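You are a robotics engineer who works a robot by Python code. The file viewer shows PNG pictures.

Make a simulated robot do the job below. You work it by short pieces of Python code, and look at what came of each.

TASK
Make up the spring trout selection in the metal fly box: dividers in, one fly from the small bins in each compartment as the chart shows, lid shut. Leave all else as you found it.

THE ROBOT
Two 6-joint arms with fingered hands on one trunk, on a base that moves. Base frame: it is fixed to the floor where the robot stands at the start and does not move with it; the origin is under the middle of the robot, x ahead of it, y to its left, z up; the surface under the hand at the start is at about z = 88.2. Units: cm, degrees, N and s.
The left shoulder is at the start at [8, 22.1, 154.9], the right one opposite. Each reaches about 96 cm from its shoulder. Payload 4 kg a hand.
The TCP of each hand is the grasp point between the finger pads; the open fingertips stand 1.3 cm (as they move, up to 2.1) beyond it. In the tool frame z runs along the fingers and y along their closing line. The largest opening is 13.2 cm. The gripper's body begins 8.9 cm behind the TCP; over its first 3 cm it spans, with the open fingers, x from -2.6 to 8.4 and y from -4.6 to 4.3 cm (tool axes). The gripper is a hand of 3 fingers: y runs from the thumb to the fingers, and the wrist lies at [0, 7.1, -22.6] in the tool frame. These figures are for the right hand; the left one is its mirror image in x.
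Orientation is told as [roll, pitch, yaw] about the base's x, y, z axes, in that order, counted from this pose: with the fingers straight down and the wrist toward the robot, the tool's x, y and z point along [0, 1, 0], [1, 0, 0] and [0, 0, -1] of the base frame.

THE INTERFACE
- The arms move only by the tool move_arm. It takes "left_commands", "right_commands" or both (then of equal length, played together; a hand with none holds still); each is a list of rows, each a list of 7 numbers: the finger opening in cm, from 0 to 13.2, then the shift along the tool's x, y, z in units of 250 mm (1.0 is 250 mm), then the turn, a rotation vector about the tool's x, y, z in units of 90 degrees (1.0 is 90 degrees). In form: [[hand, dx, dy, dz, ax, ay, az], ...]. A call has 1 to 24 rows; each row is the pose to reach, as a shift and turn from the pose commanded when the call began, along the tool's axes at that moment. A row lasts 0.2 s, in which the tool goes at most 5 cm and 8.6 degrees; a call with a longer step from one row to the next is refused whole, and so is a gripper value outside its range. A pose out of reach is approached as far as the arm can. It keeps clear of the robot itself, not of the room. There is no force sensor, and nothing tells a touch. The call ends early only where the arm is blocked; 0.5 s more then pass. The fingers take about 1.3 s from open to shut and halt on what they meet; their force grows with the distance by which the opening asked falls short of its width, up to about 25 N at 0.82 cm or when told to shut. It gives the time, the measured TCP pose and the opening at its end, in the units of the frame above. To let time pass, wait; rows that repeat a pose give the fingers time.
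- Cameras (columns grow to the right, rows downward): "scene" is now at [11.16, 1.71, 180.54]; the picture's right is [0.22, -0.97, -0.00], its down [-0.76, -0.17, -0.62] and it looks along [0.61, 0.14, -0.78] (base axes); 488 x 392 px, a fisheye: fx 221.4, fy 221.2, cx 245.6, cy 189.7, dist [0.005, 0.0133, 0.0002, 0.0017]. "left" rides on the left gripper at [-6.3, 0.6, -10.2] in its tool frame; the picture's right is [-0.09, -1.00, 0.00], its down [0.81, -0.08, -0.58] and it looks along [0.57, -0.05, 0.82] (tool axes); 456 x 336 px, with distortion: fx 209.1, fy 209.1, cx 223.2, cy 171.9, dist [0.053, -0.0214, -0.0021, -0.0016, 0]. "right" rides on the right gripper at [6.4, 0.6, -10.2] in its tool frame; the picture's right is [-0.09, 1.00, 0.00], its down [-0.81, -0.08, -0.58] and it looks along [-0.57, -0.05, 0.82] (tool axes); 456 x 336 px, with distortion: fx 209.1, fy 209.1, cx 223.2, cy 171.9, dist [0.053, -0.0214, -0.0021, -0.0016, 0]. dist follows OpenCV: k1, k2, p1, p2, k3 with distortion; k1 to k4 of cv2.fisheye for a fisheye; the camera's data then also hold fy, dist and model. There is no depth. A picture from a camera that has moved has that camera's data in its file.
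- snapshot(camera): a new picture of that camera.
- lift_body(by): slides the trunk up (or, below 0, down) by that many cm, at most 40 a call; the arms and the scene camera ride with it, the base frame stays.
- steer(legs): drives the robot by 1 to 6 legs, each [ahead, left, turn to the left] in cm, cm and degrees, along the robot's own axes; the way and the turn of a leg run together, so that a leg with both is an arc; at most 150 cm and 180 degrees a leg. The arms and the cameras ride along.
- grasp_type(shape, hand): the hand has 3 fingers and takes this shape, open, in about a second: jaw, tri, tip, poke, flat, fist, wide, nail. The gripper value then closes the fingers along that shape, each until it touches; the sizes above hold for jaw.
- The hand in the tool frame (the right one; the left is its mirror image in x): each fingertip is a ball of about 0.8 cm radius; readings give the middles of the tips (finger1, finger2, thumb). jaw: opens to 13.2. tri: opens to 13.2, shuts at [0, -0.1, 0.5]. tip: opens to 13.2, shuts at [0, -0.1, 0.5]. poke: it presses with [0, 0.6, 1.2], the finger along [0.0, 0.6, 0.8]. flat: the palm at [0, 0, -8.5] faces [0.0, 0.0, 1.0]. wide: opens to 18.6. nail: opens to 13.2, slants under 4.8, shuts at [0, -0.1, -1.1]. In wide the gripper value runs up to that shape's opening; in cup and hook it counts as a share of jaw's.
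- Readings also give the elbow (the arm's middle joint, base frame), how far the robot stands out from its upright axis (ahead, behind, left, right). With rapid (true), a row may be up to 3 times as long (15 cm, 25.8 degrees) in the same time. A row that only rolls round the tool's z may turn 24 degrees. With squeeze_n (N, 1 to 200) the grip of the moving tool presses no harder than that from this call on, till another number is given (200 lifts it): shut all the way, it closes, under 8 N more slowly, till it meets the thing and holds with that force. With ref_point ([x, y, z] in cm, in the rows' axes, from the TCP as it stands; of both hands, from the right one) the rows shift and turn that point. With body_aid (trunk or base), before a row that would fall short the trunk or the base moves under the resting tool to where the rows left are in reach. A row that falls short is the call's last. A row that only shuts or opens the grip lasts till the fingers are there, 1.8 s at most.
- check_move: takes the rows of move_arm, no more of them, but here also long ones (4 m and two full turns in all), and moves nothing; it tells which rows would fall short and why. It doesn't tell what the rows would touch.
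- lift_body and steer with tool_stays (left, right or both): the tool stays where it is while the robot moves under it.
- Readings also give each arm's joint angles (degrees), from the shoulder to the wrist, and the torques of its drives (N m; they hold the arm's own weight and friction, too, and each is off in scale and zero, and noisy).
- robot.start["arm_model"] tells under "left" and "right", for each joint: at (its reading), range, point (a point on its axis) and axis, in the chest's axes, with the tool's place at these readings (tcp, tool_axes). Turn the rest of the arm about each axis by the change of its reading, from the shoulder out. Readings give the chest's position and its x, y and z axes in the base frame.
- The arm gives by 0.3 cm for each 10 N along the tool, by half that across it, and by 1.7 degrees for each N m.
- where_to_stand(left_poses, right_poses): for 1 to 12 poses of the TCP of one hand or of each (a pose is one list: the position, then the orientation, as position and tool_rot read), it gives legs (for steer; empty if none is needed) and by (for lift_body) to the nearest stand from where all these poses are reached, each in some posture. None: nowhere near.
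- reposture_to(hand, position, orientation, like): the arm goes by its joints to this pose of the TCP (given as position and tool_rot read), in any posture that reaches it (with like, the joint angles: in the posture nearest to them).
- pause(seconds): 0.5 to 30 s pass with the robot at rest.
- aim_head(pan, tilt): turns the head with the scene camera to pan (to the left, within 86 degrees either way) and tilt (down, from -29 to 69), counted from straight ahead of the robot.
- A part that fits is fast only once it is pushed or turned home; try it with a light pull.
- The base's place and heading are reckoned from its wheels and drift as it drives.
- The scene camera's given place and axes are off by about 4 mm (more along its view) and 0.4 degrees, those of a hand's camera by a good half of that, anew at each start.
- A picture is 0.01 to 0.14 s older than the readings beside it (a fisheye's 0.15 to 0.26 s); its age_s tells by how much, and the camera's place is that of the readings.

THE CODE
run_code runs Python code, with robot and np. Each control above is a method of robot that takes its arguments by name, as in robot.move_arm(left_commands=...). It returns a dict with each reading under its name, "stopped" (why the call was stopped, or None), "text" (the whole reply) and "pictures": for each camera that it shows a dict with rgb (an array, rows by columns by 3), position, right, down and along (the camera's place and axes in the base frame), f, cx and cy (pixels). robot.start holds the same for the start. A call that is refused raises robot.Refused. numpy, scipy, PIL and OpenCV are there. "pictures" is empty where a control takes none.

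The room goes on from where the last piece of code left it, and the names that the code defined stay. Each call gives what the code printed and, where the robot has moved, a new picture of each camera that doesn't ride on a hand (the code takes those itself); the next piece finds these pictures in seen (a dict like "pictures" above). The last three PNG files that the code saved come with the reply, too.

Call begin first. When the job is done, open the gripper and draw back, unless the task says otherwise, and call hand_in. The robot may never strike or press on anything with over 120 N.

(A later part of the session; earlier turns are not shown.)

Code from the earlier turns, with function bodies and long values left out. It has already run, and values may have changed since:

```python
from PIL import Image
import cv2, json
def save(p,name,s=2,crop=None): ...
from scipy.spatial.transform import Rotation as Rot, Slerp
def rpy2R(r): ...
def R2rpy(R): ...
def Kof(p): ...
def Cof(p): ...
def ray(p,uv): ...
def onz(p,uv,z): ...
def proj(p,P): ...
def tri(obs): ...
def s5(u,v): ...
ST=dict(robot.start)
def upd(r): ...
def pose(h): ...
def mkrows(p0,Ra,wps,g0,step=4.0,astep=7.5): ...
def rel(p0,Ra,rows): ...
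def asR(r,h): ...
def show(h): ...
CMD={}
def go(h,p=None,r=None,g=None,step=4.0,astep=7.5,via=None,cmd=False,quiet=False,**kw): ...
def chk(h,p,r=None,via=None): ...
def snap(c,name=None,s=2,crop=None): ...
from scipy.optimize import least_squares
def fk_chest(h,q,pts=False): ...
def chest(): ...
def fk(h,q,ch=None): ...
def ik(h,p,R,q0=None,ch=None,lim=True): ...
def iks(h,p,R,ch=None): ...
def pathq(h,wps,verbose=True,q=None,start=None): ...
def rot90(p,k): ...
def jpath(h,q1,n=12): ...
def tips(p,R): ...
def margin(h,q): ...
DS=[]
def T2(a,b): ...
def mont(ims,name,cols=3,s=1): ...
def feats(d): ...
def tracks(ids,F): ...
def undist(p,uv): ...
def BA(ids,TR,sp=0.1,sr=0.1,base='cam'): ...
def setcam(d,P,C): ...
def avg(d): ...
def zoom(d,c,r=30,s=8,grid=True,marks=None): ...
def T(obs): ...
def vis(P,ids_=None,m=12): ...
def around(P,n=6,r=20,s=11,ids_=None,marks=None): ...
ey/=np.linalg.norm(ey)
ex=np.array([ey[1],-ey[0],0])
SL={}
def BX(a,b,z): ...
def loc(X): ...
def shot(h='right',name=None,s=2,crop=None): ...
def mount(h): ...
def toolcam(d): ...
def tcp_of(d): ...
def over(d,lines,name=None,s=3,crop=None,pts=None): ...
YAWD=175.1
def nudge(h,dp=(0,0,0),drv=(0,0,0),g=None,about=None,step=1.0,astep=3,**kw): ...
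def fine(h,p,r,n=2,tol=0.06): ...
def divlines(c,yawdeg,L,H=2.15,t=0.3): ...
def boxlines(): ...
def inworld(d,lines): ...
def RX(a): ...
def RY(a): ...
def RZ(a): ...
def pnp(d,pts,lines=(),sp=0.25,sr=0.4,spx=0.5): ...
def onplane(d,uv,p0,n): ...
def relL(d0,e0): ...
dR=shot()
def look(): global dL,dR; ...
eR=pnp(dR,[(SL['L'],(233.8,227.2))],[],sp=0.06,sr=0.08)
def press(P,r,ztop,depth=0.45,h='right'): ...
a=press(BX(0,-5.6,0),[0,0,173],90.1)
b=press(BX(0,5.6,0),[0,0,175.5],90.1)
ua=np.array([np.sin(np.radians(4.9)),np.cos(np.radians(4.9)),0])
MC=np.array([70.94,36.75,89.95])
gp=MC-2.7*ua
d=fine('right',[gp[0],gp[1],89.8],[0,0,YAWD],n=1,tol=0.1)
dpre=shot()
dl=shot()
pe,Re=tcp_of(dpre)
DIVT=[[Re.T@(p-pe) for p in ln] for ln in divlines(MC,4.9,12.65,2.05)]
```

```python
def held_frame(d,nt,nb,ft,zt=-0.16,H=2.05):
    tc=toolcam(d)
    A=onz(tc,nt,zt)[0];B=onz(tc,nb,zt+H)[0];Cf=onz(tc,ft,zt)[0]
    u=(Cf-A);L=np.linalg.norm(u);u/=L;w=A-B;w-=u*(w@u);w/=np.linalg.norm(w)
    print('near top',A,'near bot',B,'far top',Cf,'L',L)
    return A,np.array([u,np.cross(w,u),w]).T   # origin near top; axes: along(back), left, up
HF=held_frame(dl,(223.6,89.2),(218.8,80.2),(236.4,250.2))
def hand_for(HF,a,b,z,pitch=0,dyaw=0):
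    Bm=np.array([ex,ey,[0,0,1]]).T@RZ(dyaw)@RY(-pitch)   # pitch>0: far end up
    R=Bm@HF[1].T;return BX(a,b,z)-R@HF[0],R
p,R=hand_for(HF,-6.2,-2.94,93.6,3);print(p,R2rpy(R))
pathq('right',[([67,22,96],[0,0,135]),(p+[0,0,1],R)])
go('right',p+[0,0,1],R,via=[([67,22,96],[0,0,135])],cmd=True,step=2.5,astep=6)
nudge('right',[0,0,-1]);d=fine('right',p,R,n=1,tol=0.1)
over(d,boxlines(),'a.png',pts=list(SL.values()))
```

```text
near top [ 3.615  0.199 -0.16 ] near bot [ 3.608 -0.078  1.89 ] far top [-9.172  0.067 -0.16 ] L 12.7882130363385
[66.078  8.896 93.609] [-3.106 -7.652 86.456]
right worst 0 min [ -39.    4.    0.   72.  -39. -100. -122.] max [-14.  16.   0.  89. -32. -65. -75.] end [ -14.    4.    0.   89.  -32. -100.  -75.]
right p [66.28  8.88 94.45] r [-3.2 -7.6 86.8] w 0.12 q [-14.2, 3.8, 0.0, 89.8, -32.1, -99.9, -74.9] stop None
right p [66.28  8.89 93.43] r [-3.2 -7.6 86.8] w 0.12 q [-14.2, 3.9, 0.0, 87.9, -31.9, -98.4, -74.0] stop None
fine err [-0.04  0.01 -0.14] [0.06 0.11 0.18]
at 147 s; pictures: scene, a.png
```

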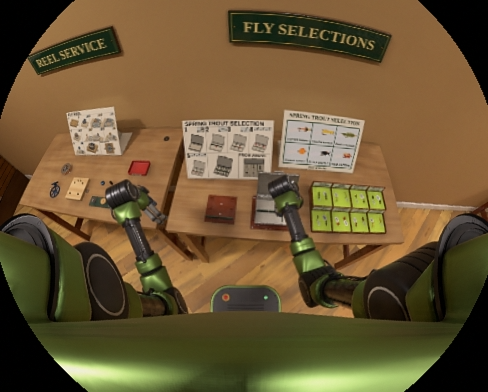

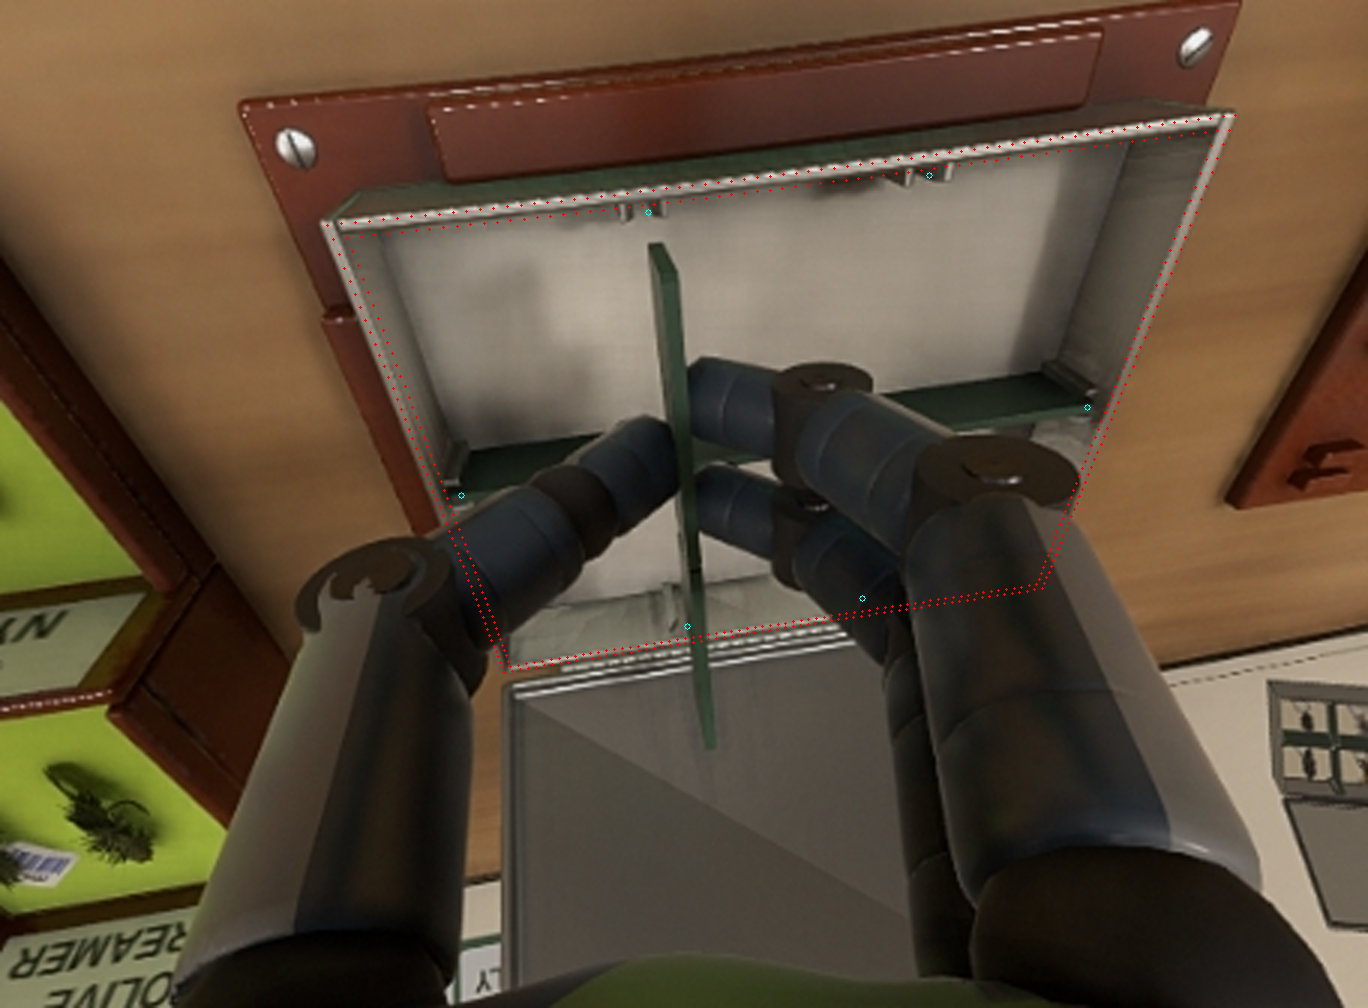

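```python
from scipy.ndimage import map_coordinates, gaussian_filter1d
hm0=np.zeros((336,456),np.uint8)
cv2.fillPoly(hm0,[np.array([(55,336),(92,200),(135,175),(212,130),(212,0),(232,0),(232,112),(295,115),(365,150),(425,300),(425,336),(298,336),(290,225),(240,185),(240,260),(222,260),(218,170),(168,225),(160,336)])],255)
def track(d,mask=hm0,rng=4,verbose=True):
    g=cv2.cvtColor(d['rgb'],cv2.COLOR_RGB2GRAY).astype(float)
    cs=[BX(-6.53,-8.83,90.47),BX(-6.53,8.83,90.47),BX(6.53,8.83,90.47),BX(6.53,-8.83,90.47)]
    L=[]
    for k in (0,1,3):
        a,b=cs[k],cs[(k+1)%4]
        for t in np.linspace(0.04,0.96,30):
            P=a+(b-a)*t;c=(P-d['position'])@Cof(d)
            if c[2]<1 or abs(c[0]/c[2])>1.1 or abs(c[1]/c[2])>0.85: continue
            uv,uv2=proj(d,[P,P+(b-a)*0.01]);tt=(uv2-uv)/np.linalg.norm(uv2-uv);n=np.array([-tt[1],tt[0]])
            if not(8<uv[0]<448 and 8<uv[1]<328) or mask[int(uv[1]),int(uv[0])]: continue
            s=np.arange(-8,8.01,0.1);pr=0
            for o in(-2,-1,0,1,2):
                xy=uv+o*tt+s[:,None]*n;pr=pr+map_coordinates(g,[xy[:,1],xy[:,0]],order=1)/5
            w=max(1.0,0.24*209/c[2]*0.35);r=-gaussian_filter1d(pr,w*10,order=2,mode='nearest')*(w*10)**2
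            m=np.abs(s)<rng;i=np.argmax(np.where(m,r,-1e9))
            if r[i]>8 and abs(s[i])<rng-0.15: L.append((a,b,uv+s[i]*n,k))
    P0,C0=np.array(d['position']),Cof(d);e=dict(d)
    nn=np.c_[undist(d,[l[2] for l in L]),np.ones(len(L))];nn/=np.linalg.norm(nn,axis=1,keepdims=True)
    A=np.array([l[0] for l in L]);B=np.array([l[1] for l in L])
    def f(x):
        P=P0+x[:3];Cc=Rot.from_rotvec(x[3:],degrees=True).as_matrix()@C0
        N=np.cross(A-P,B-P);N/=np.linalg.norm(N,axis=1,keepdims=True)
        r=((nn@Cc.T)*N).sum(1)*209/0.8
        return np.r_[np.sign(r)*np.sqrt(2*np.log1p(r*r/2)),x[:3]/0.07,x[3:]/0.08]
    s=least_squares(f,np.zeros(6));setcam(e,P0+s.x[:3],Rot.from_rotvec(s.x[3:],degrees=True).as_matrix()@C0)
    if verbose: print('track',[sum(l[3]==k for l in L) for k in(0,1,3)],s.x.round(2),'rms',(np.sqrt((s.fun[:-6]**2).mean())*0.8).round(2))
    return e
def state(e,HF,L=12.65,H=2.05):
    pe,Re=tcp_of(e);O=pe+Re@HF[0];M=Re@HF[1]
    o={k:loc(O+M@np.array(v)) for k,v in dict(nt=[0,0,0],nb=[0,0,-H],ft=[L,0,0],fb=[L,0,-H]).items()};print(o);return o
def look2(key='FR'):
    global dR,eR
    upd(robot.pause(seconds=0.5));dR=shot();eR=track(dR);o=state(eR,HF)
    k2='B'+key[1]
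    pe,Re=tcp_of(eR);O=pe+Re@HF[0];M=Re@HF[1];mk=proj(eR,[O,O+M@[0,0,-2.05],O+M@[12.79,0,0]])
    mont([zoom(eR,(220,82),25,13,marks=np.r_[mk,proj(eR,SL[key])]),zoom(eR,(232,226),36,9,marks=np.r_[mk,proj(eR,SL[k2])])],'a.png',2);return o
o=look2()
```

```text
track [27, 17, 15] [ 0.13  0.1  -0.1   0.02 -0.03  0.  ] rms 0.12
{'nt': array([-6.03, -2.83, 93.65]), 'nb': array([-5.92, -2.83, 91.6 ]), 'ft': array([ 6.6 , -2.86, 94.31]), 'fb': array([ 6.71, -2.86, 92.26])}
at 147 s; pictures: scene, a.png
```

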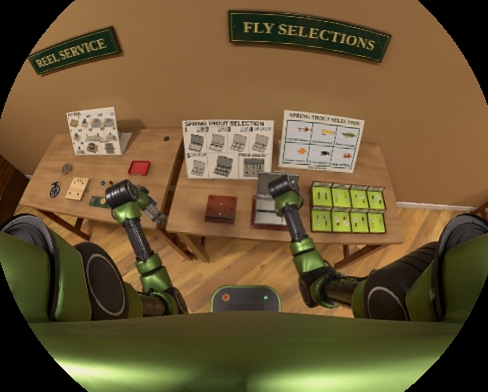

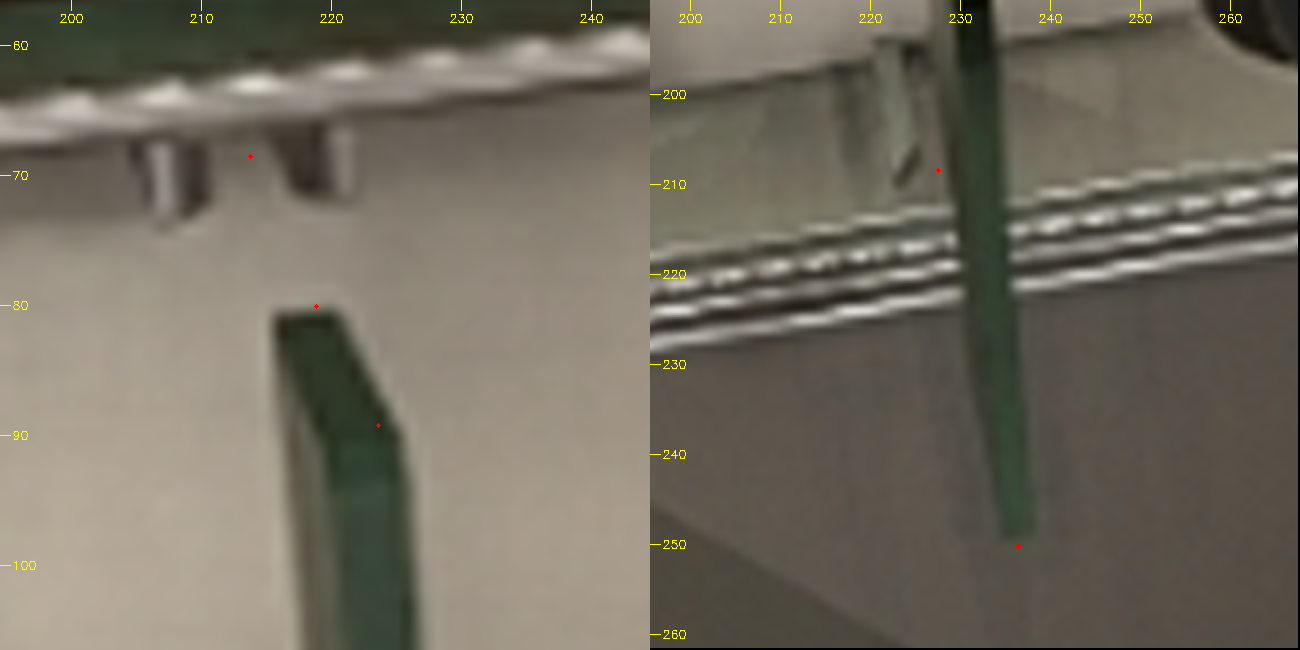

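```python
HF=held_frame(dR,(222.6,89.7),(218.2,80.4),(236.3,249.5))
def servo(a,b,z,pitch,rot=True,step=0.4,H=2.05):
    # a,b,z: near BOTTOM corner
    pe,Re=tcp_of(eR)
    Bm=np.array([ex,ey,[0,0,1]]).T@RY(-pitch)
    R=Bm@HF[1].T if rot else Re
    nb_t=HF[0]+HF[1]@[0,0,-H]
    p=BX(a,b,z)-R@nb_t
    dr=Rot.from_matrix(R@Re.T).as_rotvec(degrees=True)
    print('servo',(p-pe).round(2),dr.round(2))
    nudge('right',p-pe,dr,quiet=True,step=step,astep=0.8)
servo(-6.2,-2.94,90.9,3);o=look2()
```

```text
near top [ 3.597  0.149 -0.16 ] near bot [ 3.601 -0.113  1.89 ] far top [-9.077  0.065 -0.16 ] L 12.674371743193753
servo [-0.3  -0.04 -0.7 ] [-0.38  0.04 -0.11]
track [15, 16, 13] [ 0.19  0.07 -0.05  0.02 -0.04 -0.01] rms 0.13
{'nt': array([-6.33, -2.91, 92.95]), 'nb': array([-6.22, -2.9 , 90.9 ]), 'ft': array([ 6.3 , -2.9 , 93.64]), 'fb': array([ 6.41, -2.89, 91.59])}
at 149 s; pictures: scene, a.png
```

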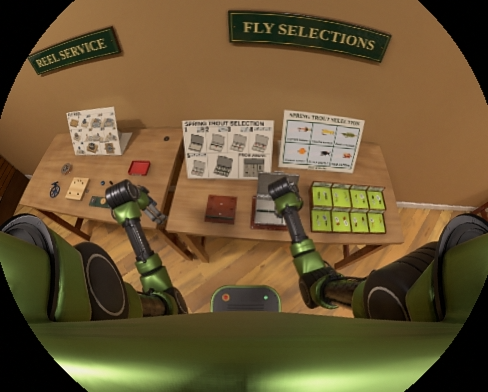

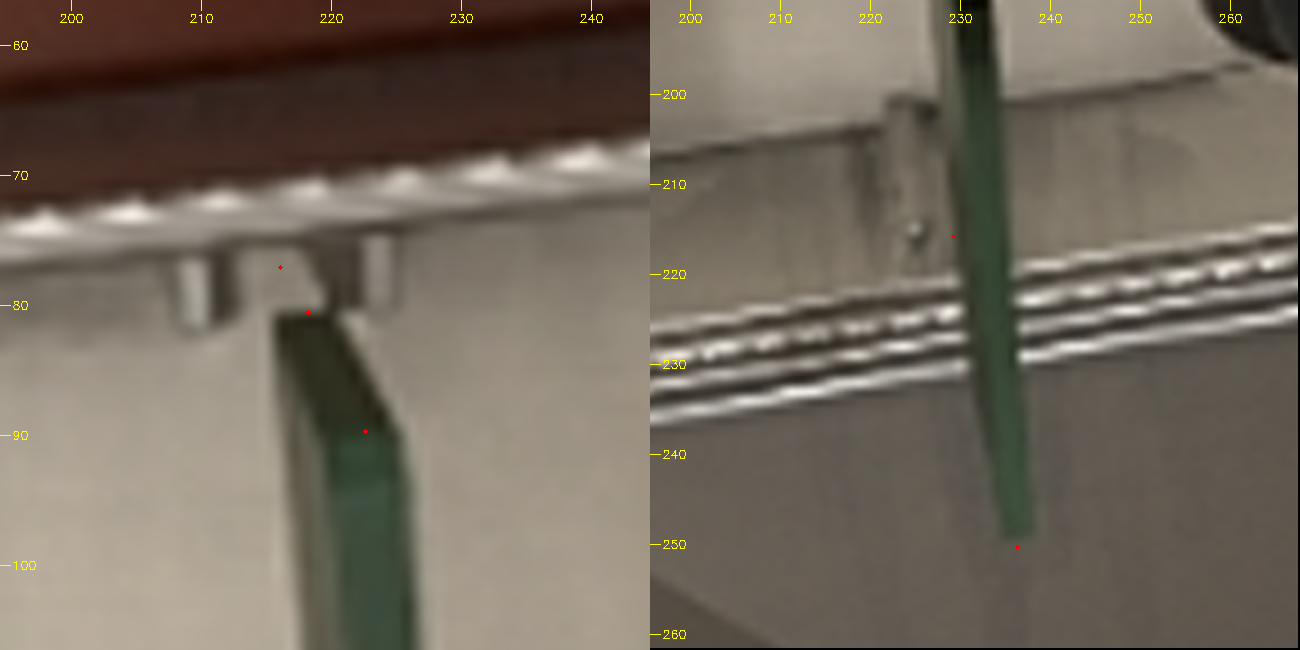

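```python
servo(-6.32,-2.94,90.15,3);o=look2()
```

```text
servo [-0.1  -0.03 -0.76] [-0.3   0.17 -0.05]
track [21, 15, 12] [ 0.16  0.    0.01 -0.   -0.04  0.  ] rms 0.14
{'nt': array([-6.42, -3.04, 92.25]), 'nb': array([-6.31, -3.05, 90.21]), 'ft': array([ 6.21, -3.03, 92.93]), 'fb': array([ 6.32, -3.04, 90.88])}
at 150 s; pictures: scene, a.png
```

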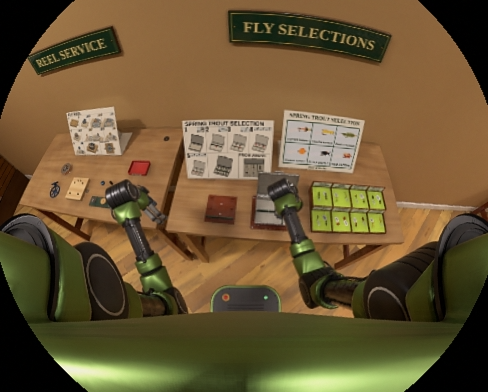

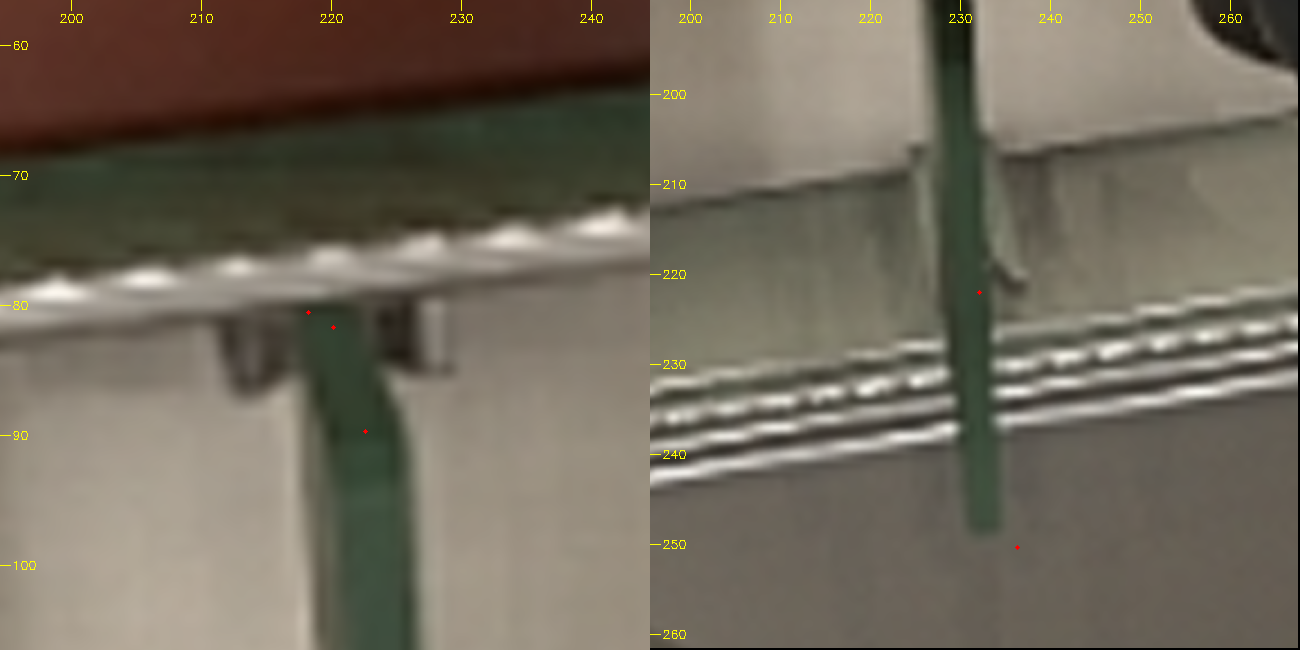

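```python
nudge('right',0.12*ey,quiet=True);o=look2()
```

```text
track [20, 14, 12] [ 0.18  0.05 -0.04  0.01 -0.04 -0.  ] rms 0.13
{'nt': array([-6.43, -2.89, 92.28]), 'nb': array([-6.31, -2.9 , 90.24]), 'ft': array([ 6.21, -2.88, 92.96]), 'fb': array([ 6.32, -2.89, 90.92])}
at 151 s; pictures: scene, a.png
```

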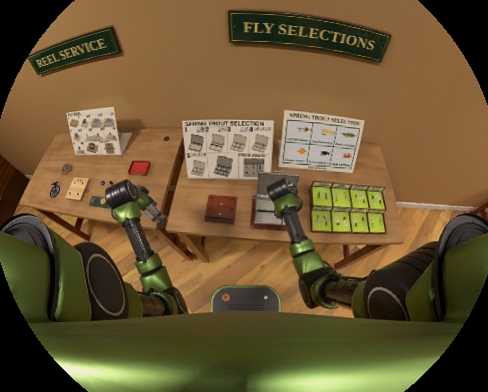

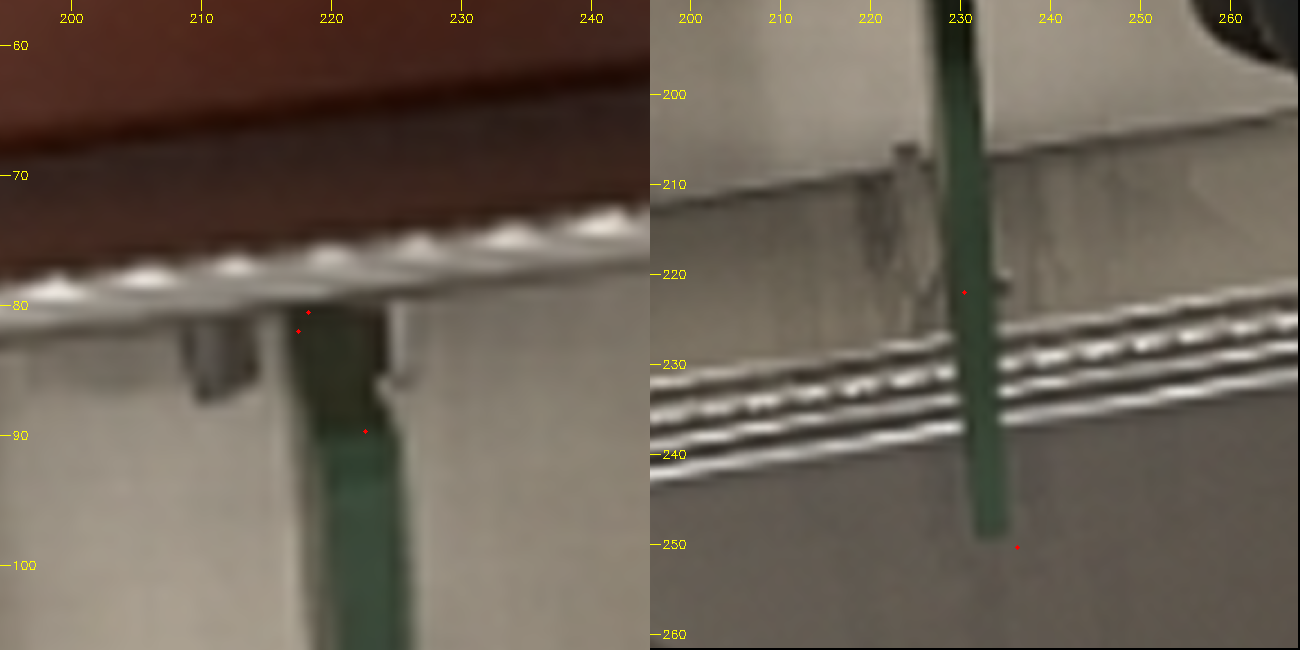

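```python
HF=held_frame(dR,(222.2,89.6),(218.6,80.2),(233.4,249.5));state(eR,HF)
servo(-6.33,-2.94,90.15,1.8);o=look2()
```

```text
near top [ 3.603  0.131 -0.16 ] near bot [ 3.609 -0.089  1.89 ] far top [-9.057 -0.174 -0.16 ] L 12.663763472043662
{'nt': array([-6.43, -2.91, 92.28]), 'nb': array([-6.32, -2.87, 90.23]), 'ft': array([ 6.2 , -3.12, 92.93]), 'fb': array([ 6.31, -3.08, 90.89])}
servo [ 0.04  0.02 -0.15] [-0.94  1.25  0.9 ]
track [28, 16, 12] [ 0.16  0.05 -0.03  0.01 -0.03  0.  ] rms 0.13
{'nt': array([-6.33, -2.86, 92.18]), 'nb': array([-6.26, -2.86, 90.13]), 'ft': array([ 6.31, -2.9 , 92.61]), 'fb': array([ 6.38, -2.9 , 90.56])}
at 152 s; pictures: scene, a.png
```

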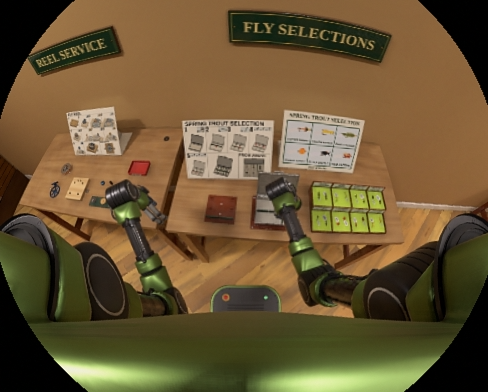

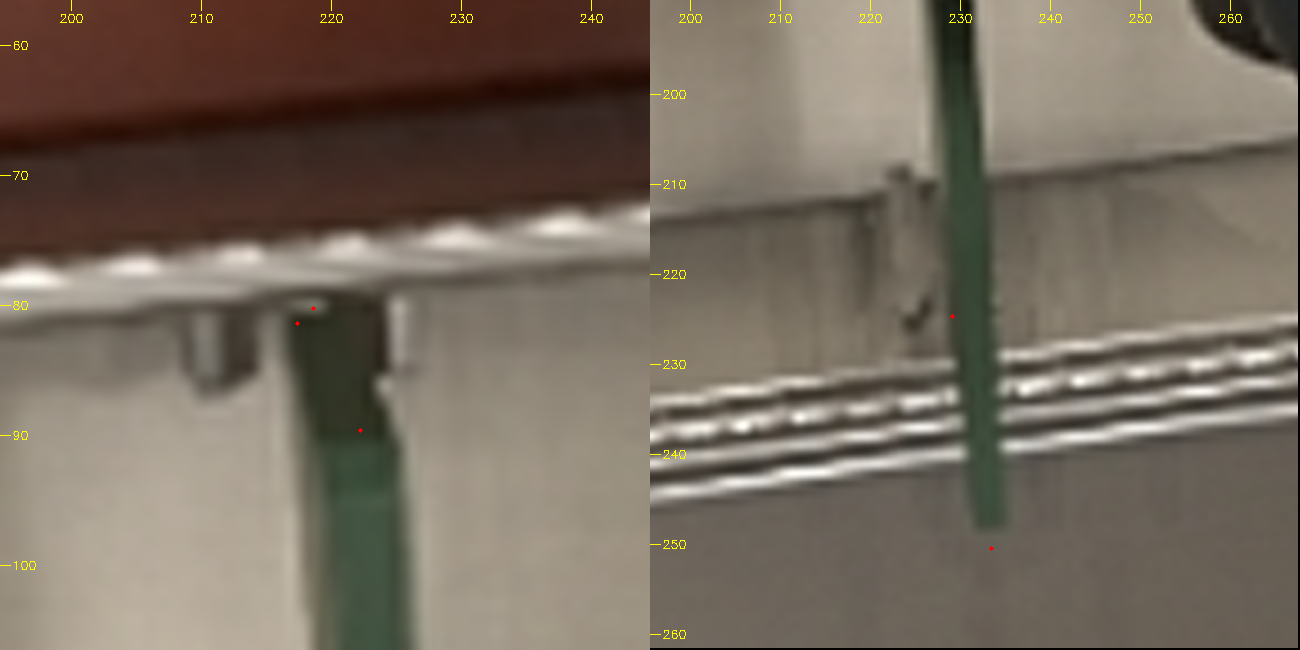

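```python
nudge('right',-0.09*ex-0.06*ey,quiet=True);o=look2()
nudge('right',[0,0,-0.05],ey*1.3,about=BX(-6.35,-2.94,90.1),quiet=True,astep=0.5);o=look2()
```

```text
track [28, 14, 12] [ 0.16  0.08 -0.03  0.02 -0.03  0.02] rms 0.15
{'nt': array([-6.35, -2.91, 92.19]), 'nb': array([-6.28, -2.91, 90.14]), 'ft': array([ 6.29, -2.96, 92.64]), 'fb': array([ 6.36, -2.96, 90.59])}
track [28, 16, 12] [ 0.17  0.03 -0.01  0.01 -0.04 -0.  ] rms 0.11
{'nt': array([-6.34, -2.95, 92.21]), 'nb': array([-6.32, -2.95, 90.16]), 'ft': array([ 6.31, -3.01, 92.33]), 'fb': array([ 6.33, -3.01, 90.28])}
at 154 s; pictures: scene, a.png
```

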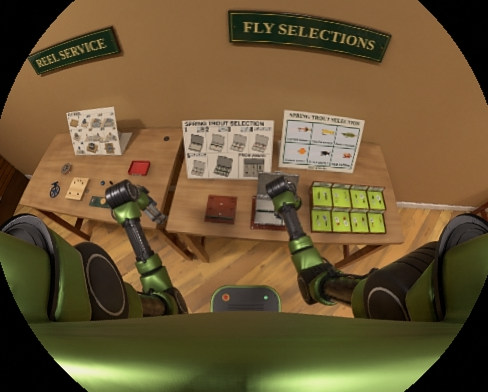

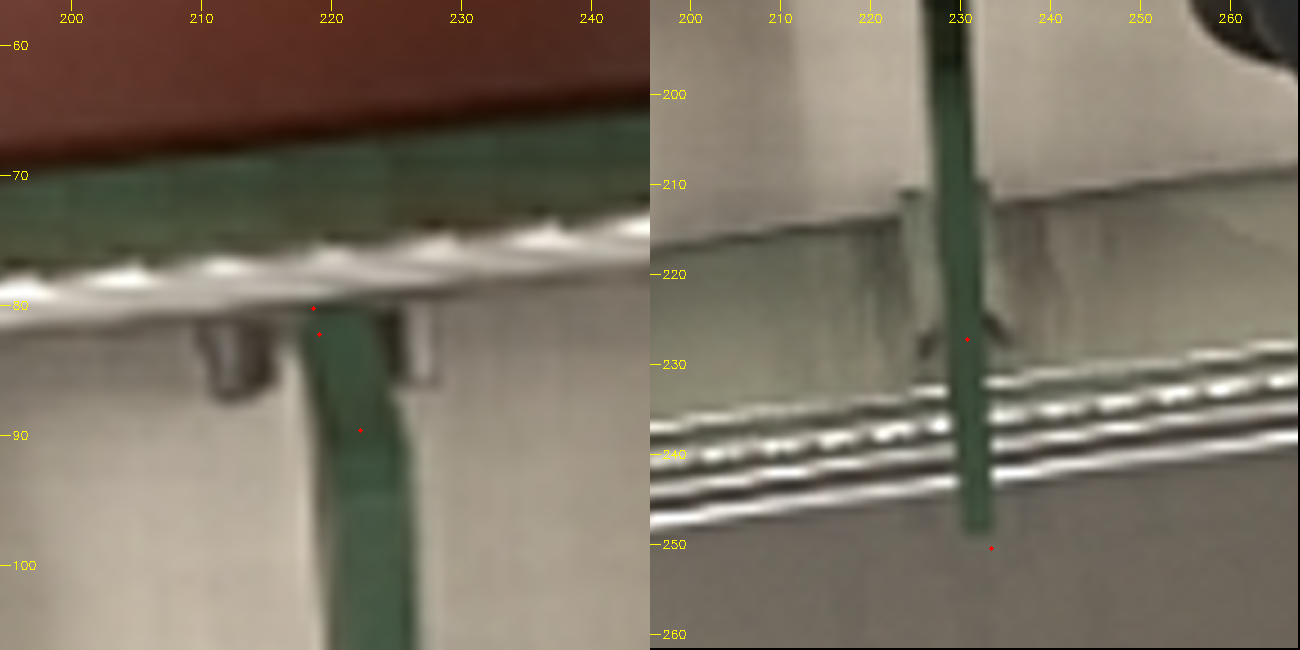

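```python
nudge('right',0.05*ey+0.03*ex+[0,0,-0.5],quiet=True,step=0.2);o=look2()
```

```text
track [0, 15, 11] [ 0.01  0.09 -0.01  0.03  0.    0.02] rms 0.12
{'nt': array([-6.5 , -2.88, 91.64]), 'nb': array([-6.49, -2.88, 89.59]), 'ft': array([ 6.15, -2.92, 91.71]), 'fb': array([ 6.16, -2.93, 89.66])}
at 156 s; pictures: scene, a.png
```

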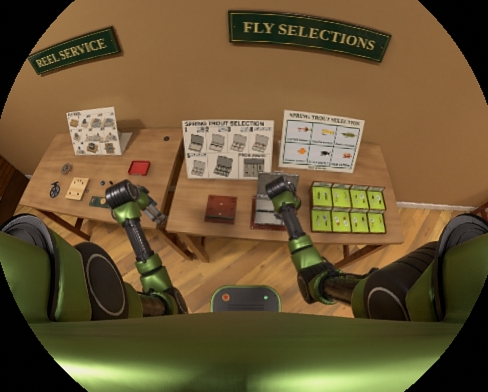

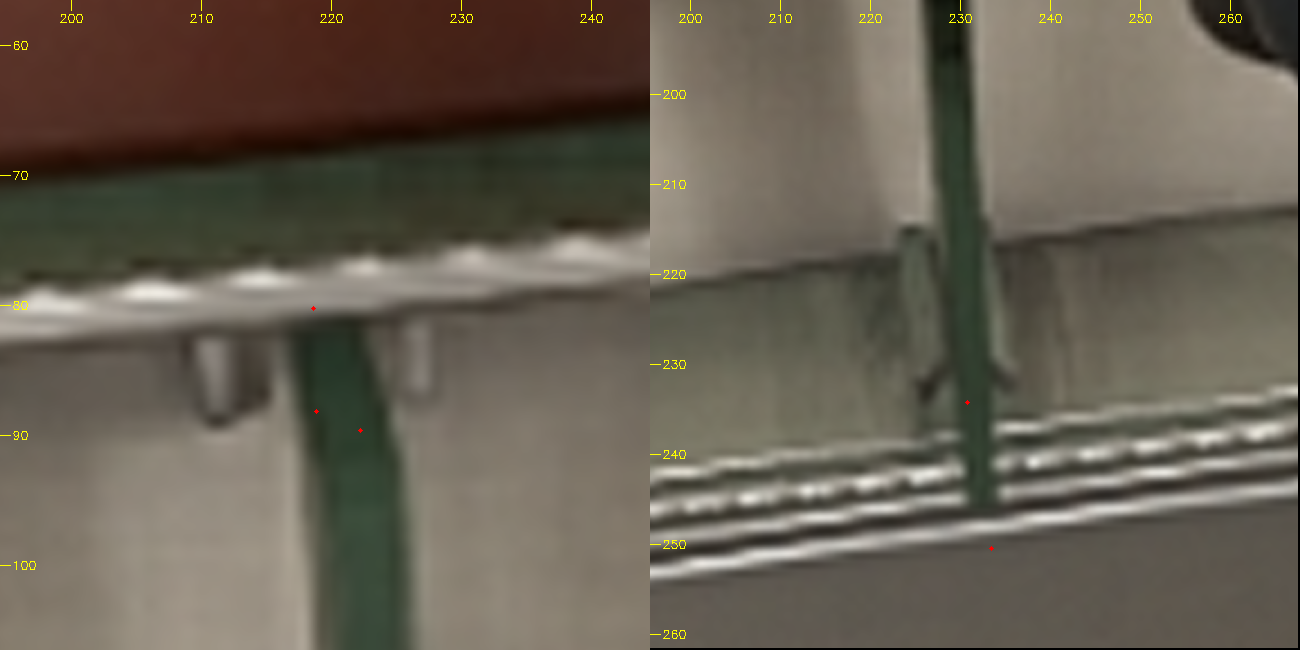

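```python
t0=np.array(ST['right_joint torques'])
nudge('right',0.05*ex-0.03*ey+[0,0,-0.6],quiet=True,step=0.2);o=look2();print(np.array(ST['right_joint torques'])-t0)
a=Image.open('a.png');a.save('b.png')
nudge('right',[0,0,-0.6],quiet=True,step=0.2);o=look2();print(np.array(ST['right_joint torques'])-t0)
```

```text
track [0, 13, 11] [ 0.    0.06  0.07  0.03 -0.01  0.01] rms 0.14
{'nt': array([-6.43, -2.89, 90.99]), 'nb': array([-6.42, -2.89, 88.94]), 'ft': array([ 6.22, -2.91, 91.06]), 'fb': array([ 6.23, -2.92, 89.01])}
[-0.14  2.86  0.65  1.41 -0.2   0.48  0.28]
track [1, 10, 10] [ 0.07  0.08 -0.    0.03 -0.01  0.01] rms 0.31
{'nt': array([-6.38, -2.93, 90.38]), 'nb': array([-6.37, -2.93, 88.33]), 'ft': array([ 6.27, -2.97, 90.48]), 'fb': array([ 6.28, -2.97, 88.43])}
[ 0.21  2.72  0.19  0.81 -0.36  0.4   0.21]
at 159 s; pictures: scene, b.png, a.png
```

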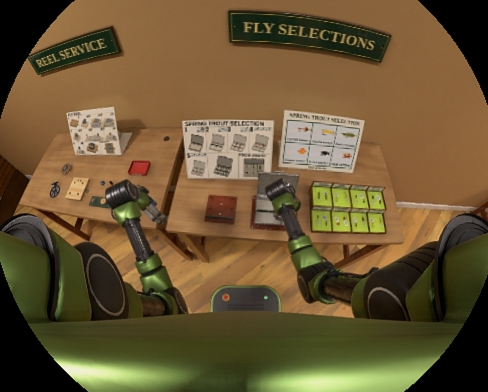

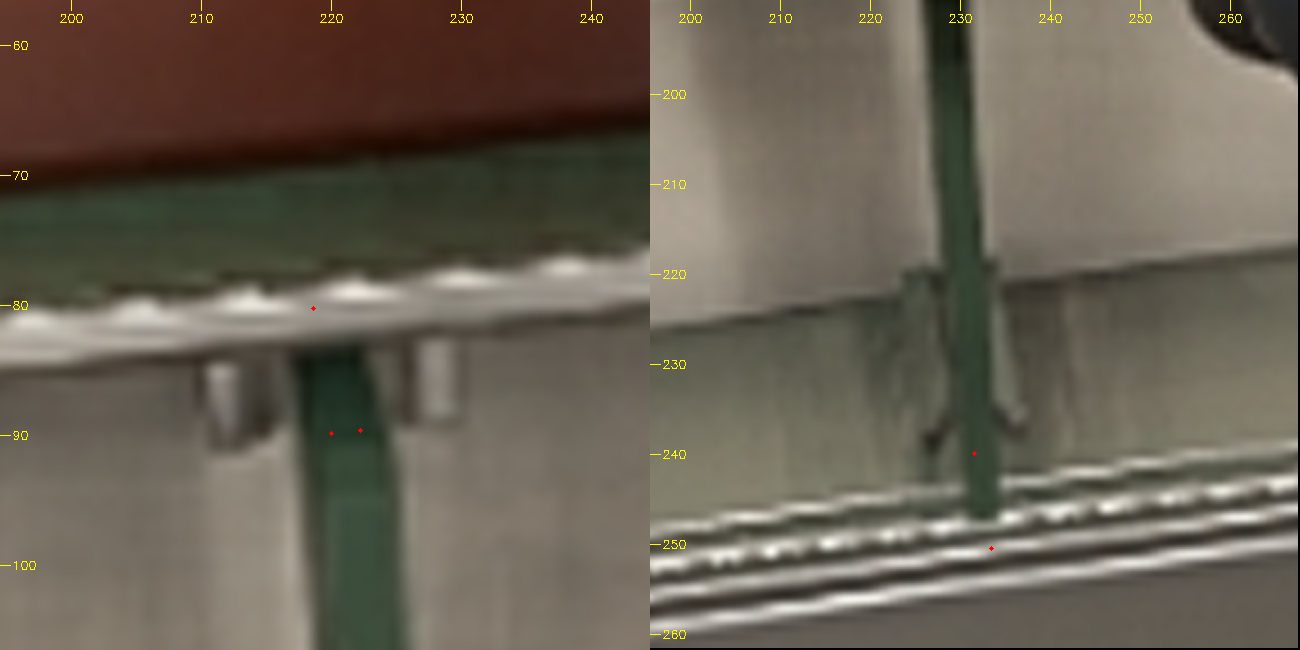

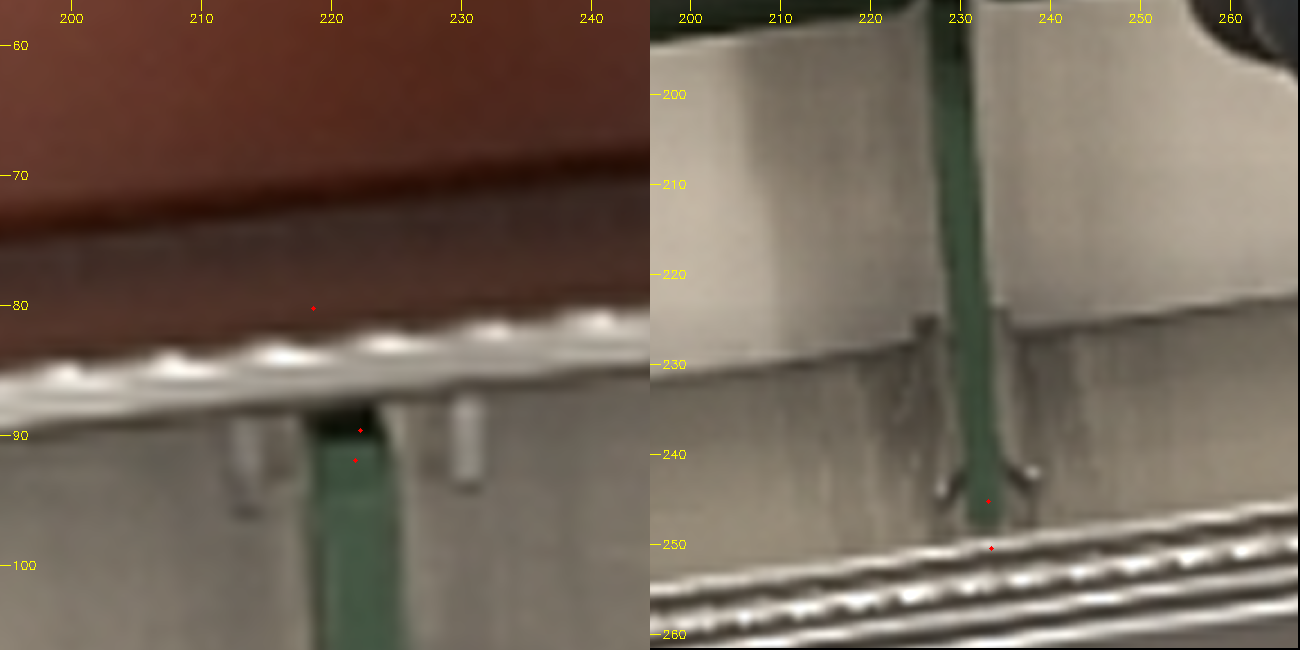

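```python
nudge('right',[0,0,-0.35],quiet=True,step=0.2);o=look2();print(np.array(ST['right_joint torques'])-t0)
go('right',g=1.6,cmd=True,quiet=True);upd(robot.pause(seconds=0.5))
nudge('right',[0,0,3.5],step=1.2,quiet=True)
go('right',g=0,cmd=True,squeeze_n=20,quiet=True)
a=press(BX(-3.3,-2.94,0),[0,0,85.5],90.25,0.5)
b=press(BX(3.3,-2.94,0),[0,0,85.5],90.25,0.5)
go('right',BX(-2,0,95),[0,0,90],g=6,cmd=True);upd(robot.pause(seconds=0.5))
d=shot(name='b.png',s=3)
```

```text
track [1, 7, 9] [-0.06  0.06 -0.    0.02  0.02  0.02] rms 0.33
{'nt': array([-6.63, -2.89, 90.07]), 'nb': array([-6.62, -2.89, 88.02]), 'ft': array([ 6.02, -2.93, 90.17]), 'fb': array([ 6.03, -2.93, 88.12])}
[-0.44  2.74  0.39  0.83 -0.09  0.56  0.23]
[(np.float64(91.5), np.float64(91.5), [-0.4, -0.2]), (np.float64(91.16), np.float64(91.39), [-2.3, -1.2]), (np.float64(90.83), np.float64(91.35), [-2.7, -4.1])]
[(np.float64(91.67), np.float64(91.65), [1.6, -0.3]), (np.float64(91.34), np.float64(91.45), [0.2, -0.5]), (np.float64(91.0), np.float64(91.38), [-2.0, -2.4])]
right p [67.17 11.87 95.13] r [-0.4  0.1 90.1] w 5.84 q [-21.3, 9.3, 0.0, 82.7, -38.6, -104.7, -74.5] stop None
at 176 s; pictures: scene, a.png, b.png
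```

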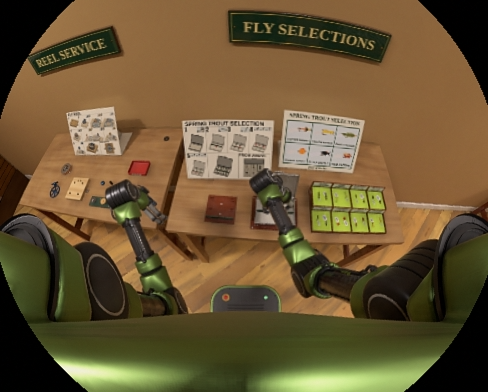

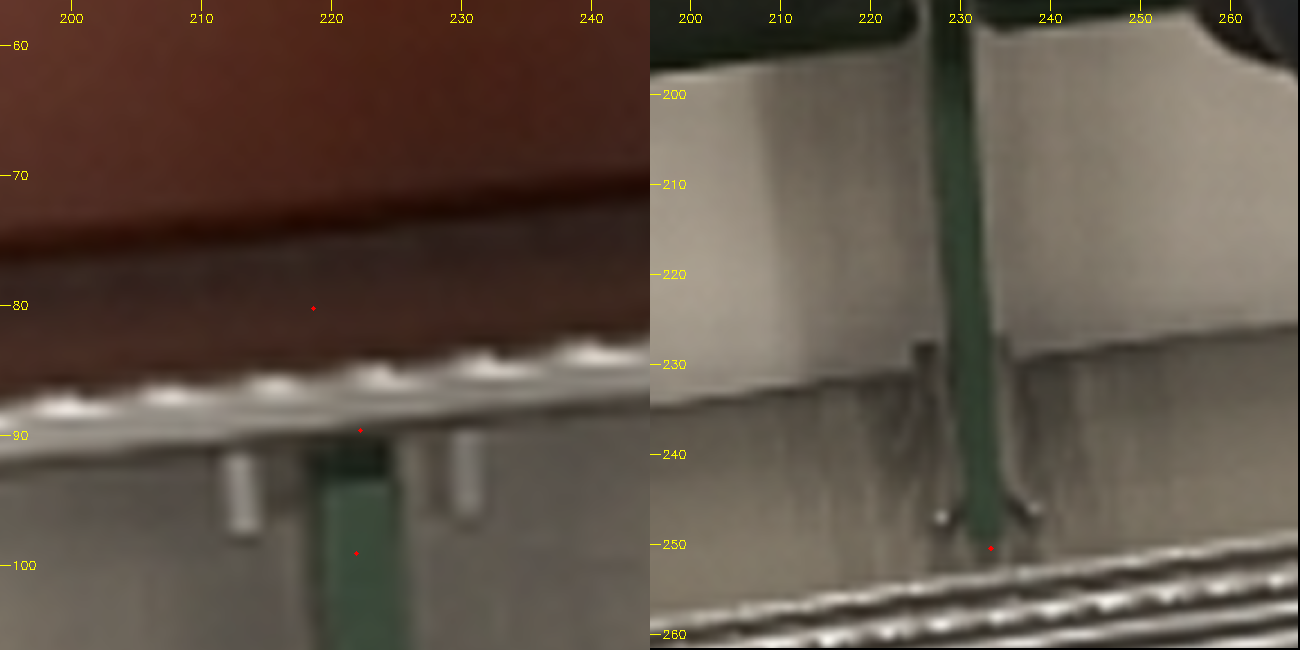

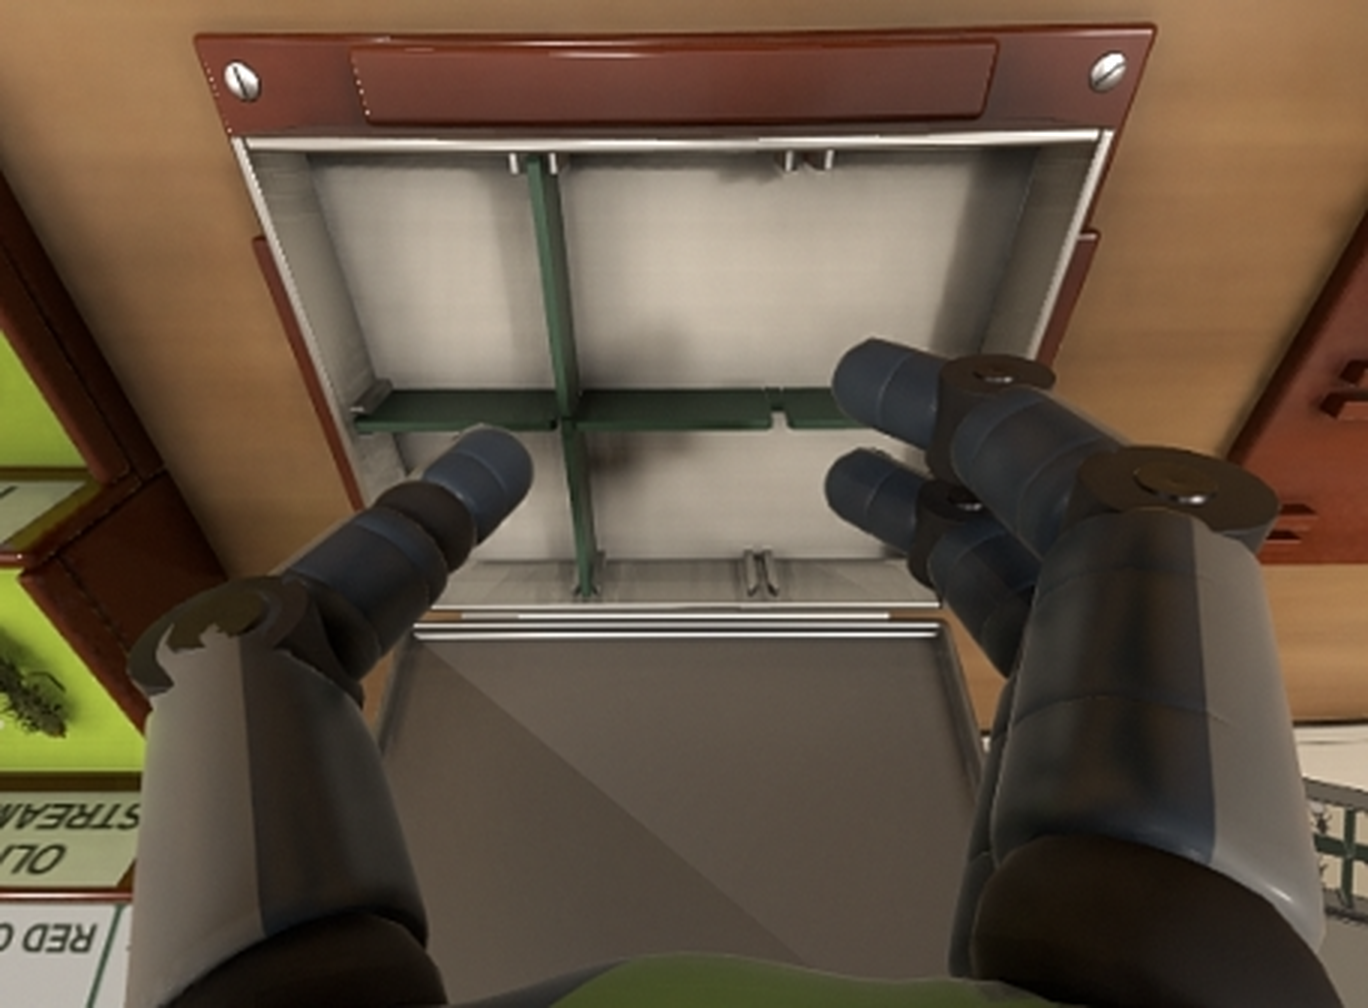

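```python
MC2=np.array([65.94,37.15,89.95]);gp=MC2-2.7*ua+[0.1,0,0]
pathq('right',[([66,24,95.5],[0,0,135]),([gp[0],gp[1],94],[0,0,YAWD])])
go('right',[gp[0],gp[1],94],[0,0,YAWD],via=[([66,24,95.5],[0,0,135])],cmd=True,g=2.5,step=3)
fine('right',[gp[0],gp[1],92.5],[0,0,YAWD],n=1)
nudge('right',[0,0,-2.7])
d=fine('right',[gp[0],gp[1],89.8],[0,0,YAWD],n=1,tol=0.15)
over(d,divlines(MC2,4.9,12.65,2.05),'a.png');print(ST['right_fingertips'])
```

```text
right worst 0 min [ -44.    9.    0.   76.  -40. -102. -123.] max [-24.  13.   0.  84. -32. -64. -79.] end [ -44.   13.    0.   76.  -32.  -64. -123.]
right p [65.99 34.55 93.98] r [  0.1   0.1 175.2] w 2.38 q [-44.2, 12.8, 0.0, 76.3, -32.8, -64.2, -123.0] stop None
fine err [-0.06  0.06  0.  ] [ 0.01  0.14 -0.13]
right p [65.84 34.57 89.86] r [ -0.3   0.  175.1] w 2.38 q [-44.1, 13.7, 0.0, 68.1, -34.8, -57.9, -118.2] stop None
fine err [-0.09 -0.07  0.01] [ 0.21  0.03 -0.06]
[[1.26, 2.03, 0.51], [-1.17, 1.97, 0.48], [-0.04, -2.17, 0.41]]
at 183 s; pictures: scene, a.png
```

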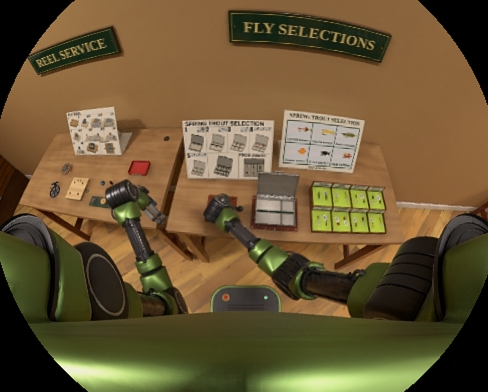

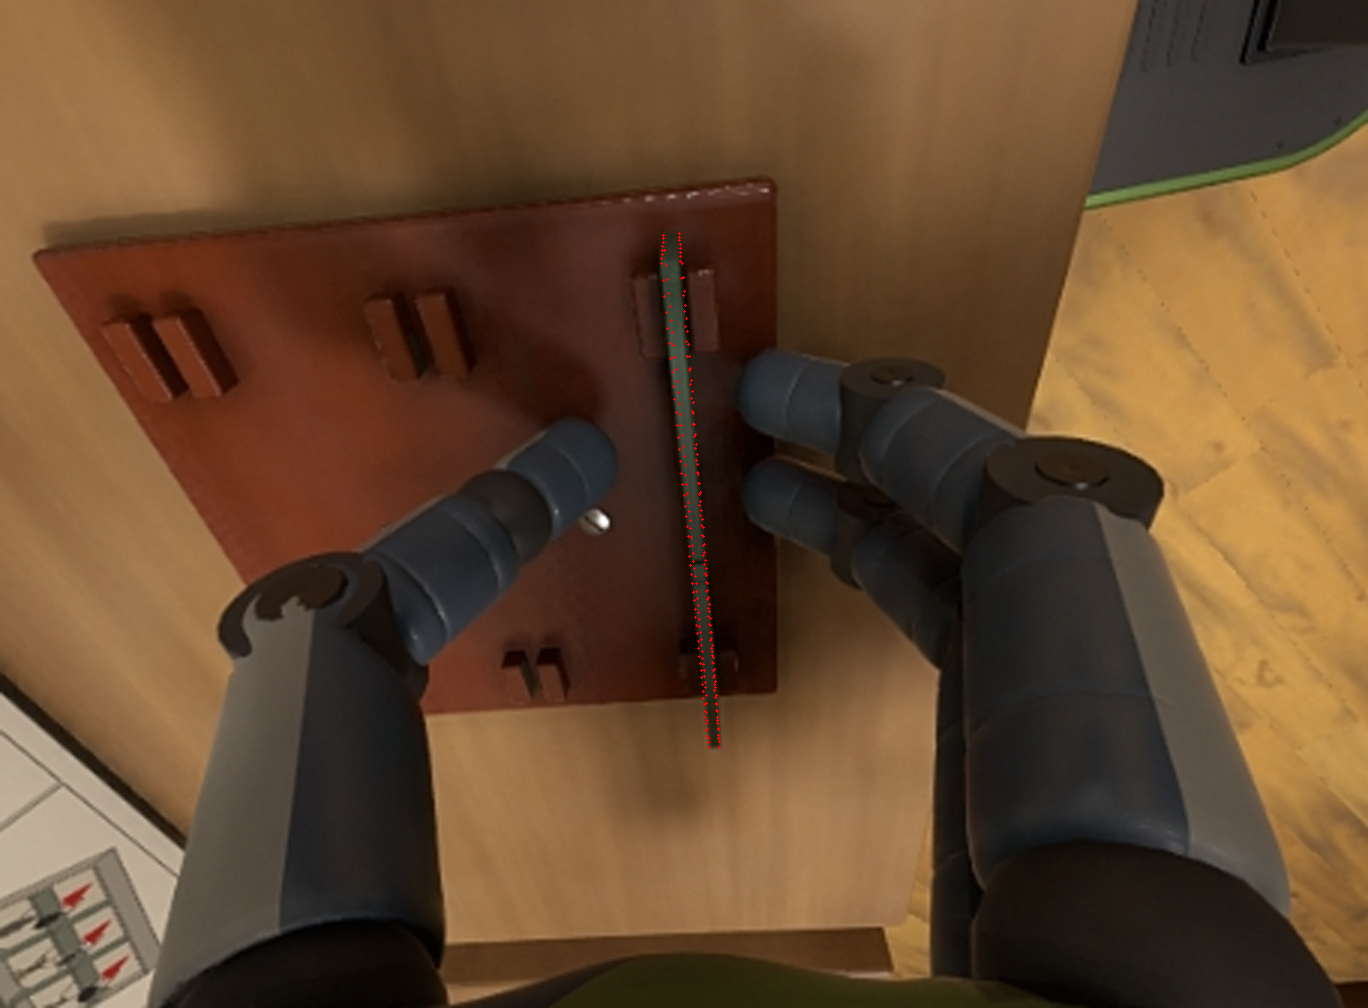

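```python
dpre=d
go('right',g=0,cmd=True,squeeze_n=15,quiet=True);upd(robot.pause(seconds=0.6))
nudge('right',[0,0,1.5],step=0.5,quiet=True)
nudge('right',[0,0,3.5],step=1)
dl=shot();print(ST['right_fingertips'])
pe,Re=tcp_of(dpre);print(Re.T@(MC2-pe))
p,R=hand_for(HF,-6.2,2.95,94.2,3)
pathq('right',[([66,24,95.5],[0,0,135]),(p,R)])
go('right',p,R,via=[([66,24,95.5],[0,0,135])],cmd=True,step=2.5,astep=6)
o=look2('FL');save(dR,'b.png',3)
```

```text
right p [65.83 34.38 94.74] r [  0.2   0.1 175.3] w 0.02 q [-44.2, 12.2, 0.0, 78.7, -32.4, -65.8, -124.0] stop None
[[1.21, 0.9, 0.5], [-1.18, 0.92, 0.54], [-0.01, -0.6, 0.42]]
[-2.609  0.179 -0.167]
right worst 0 min [ -43.    8.    0.   79.  -39. -103. -119.] max [-22.  12.   0.  84. -32. -69. -68.] end [ -22.    8.    0.   84.  -32. -103.  -68.]
right p [66.72 14.89 93.95] r [-3.5 -5.9 87.5] w 0.02 q [-22.7, 7.7, 0.0, 84.1, -32.7, -102.9, -67.5] stop None
track [24, 9, 9] [ 0.17 -0.    0.    0.   -0.05 -0.  ] rms 0.1
{'nt': array([-5.78,  3.06, 93.99]), 'nb': array([-5.67,  3.06, 91.94]), 'ft': array([ 6.85,  3.15, 94.69]), 'fb': array([ 6.96,  3.14, 92.64])}
at 191 s; pictures: scene, a.png, b.png
```

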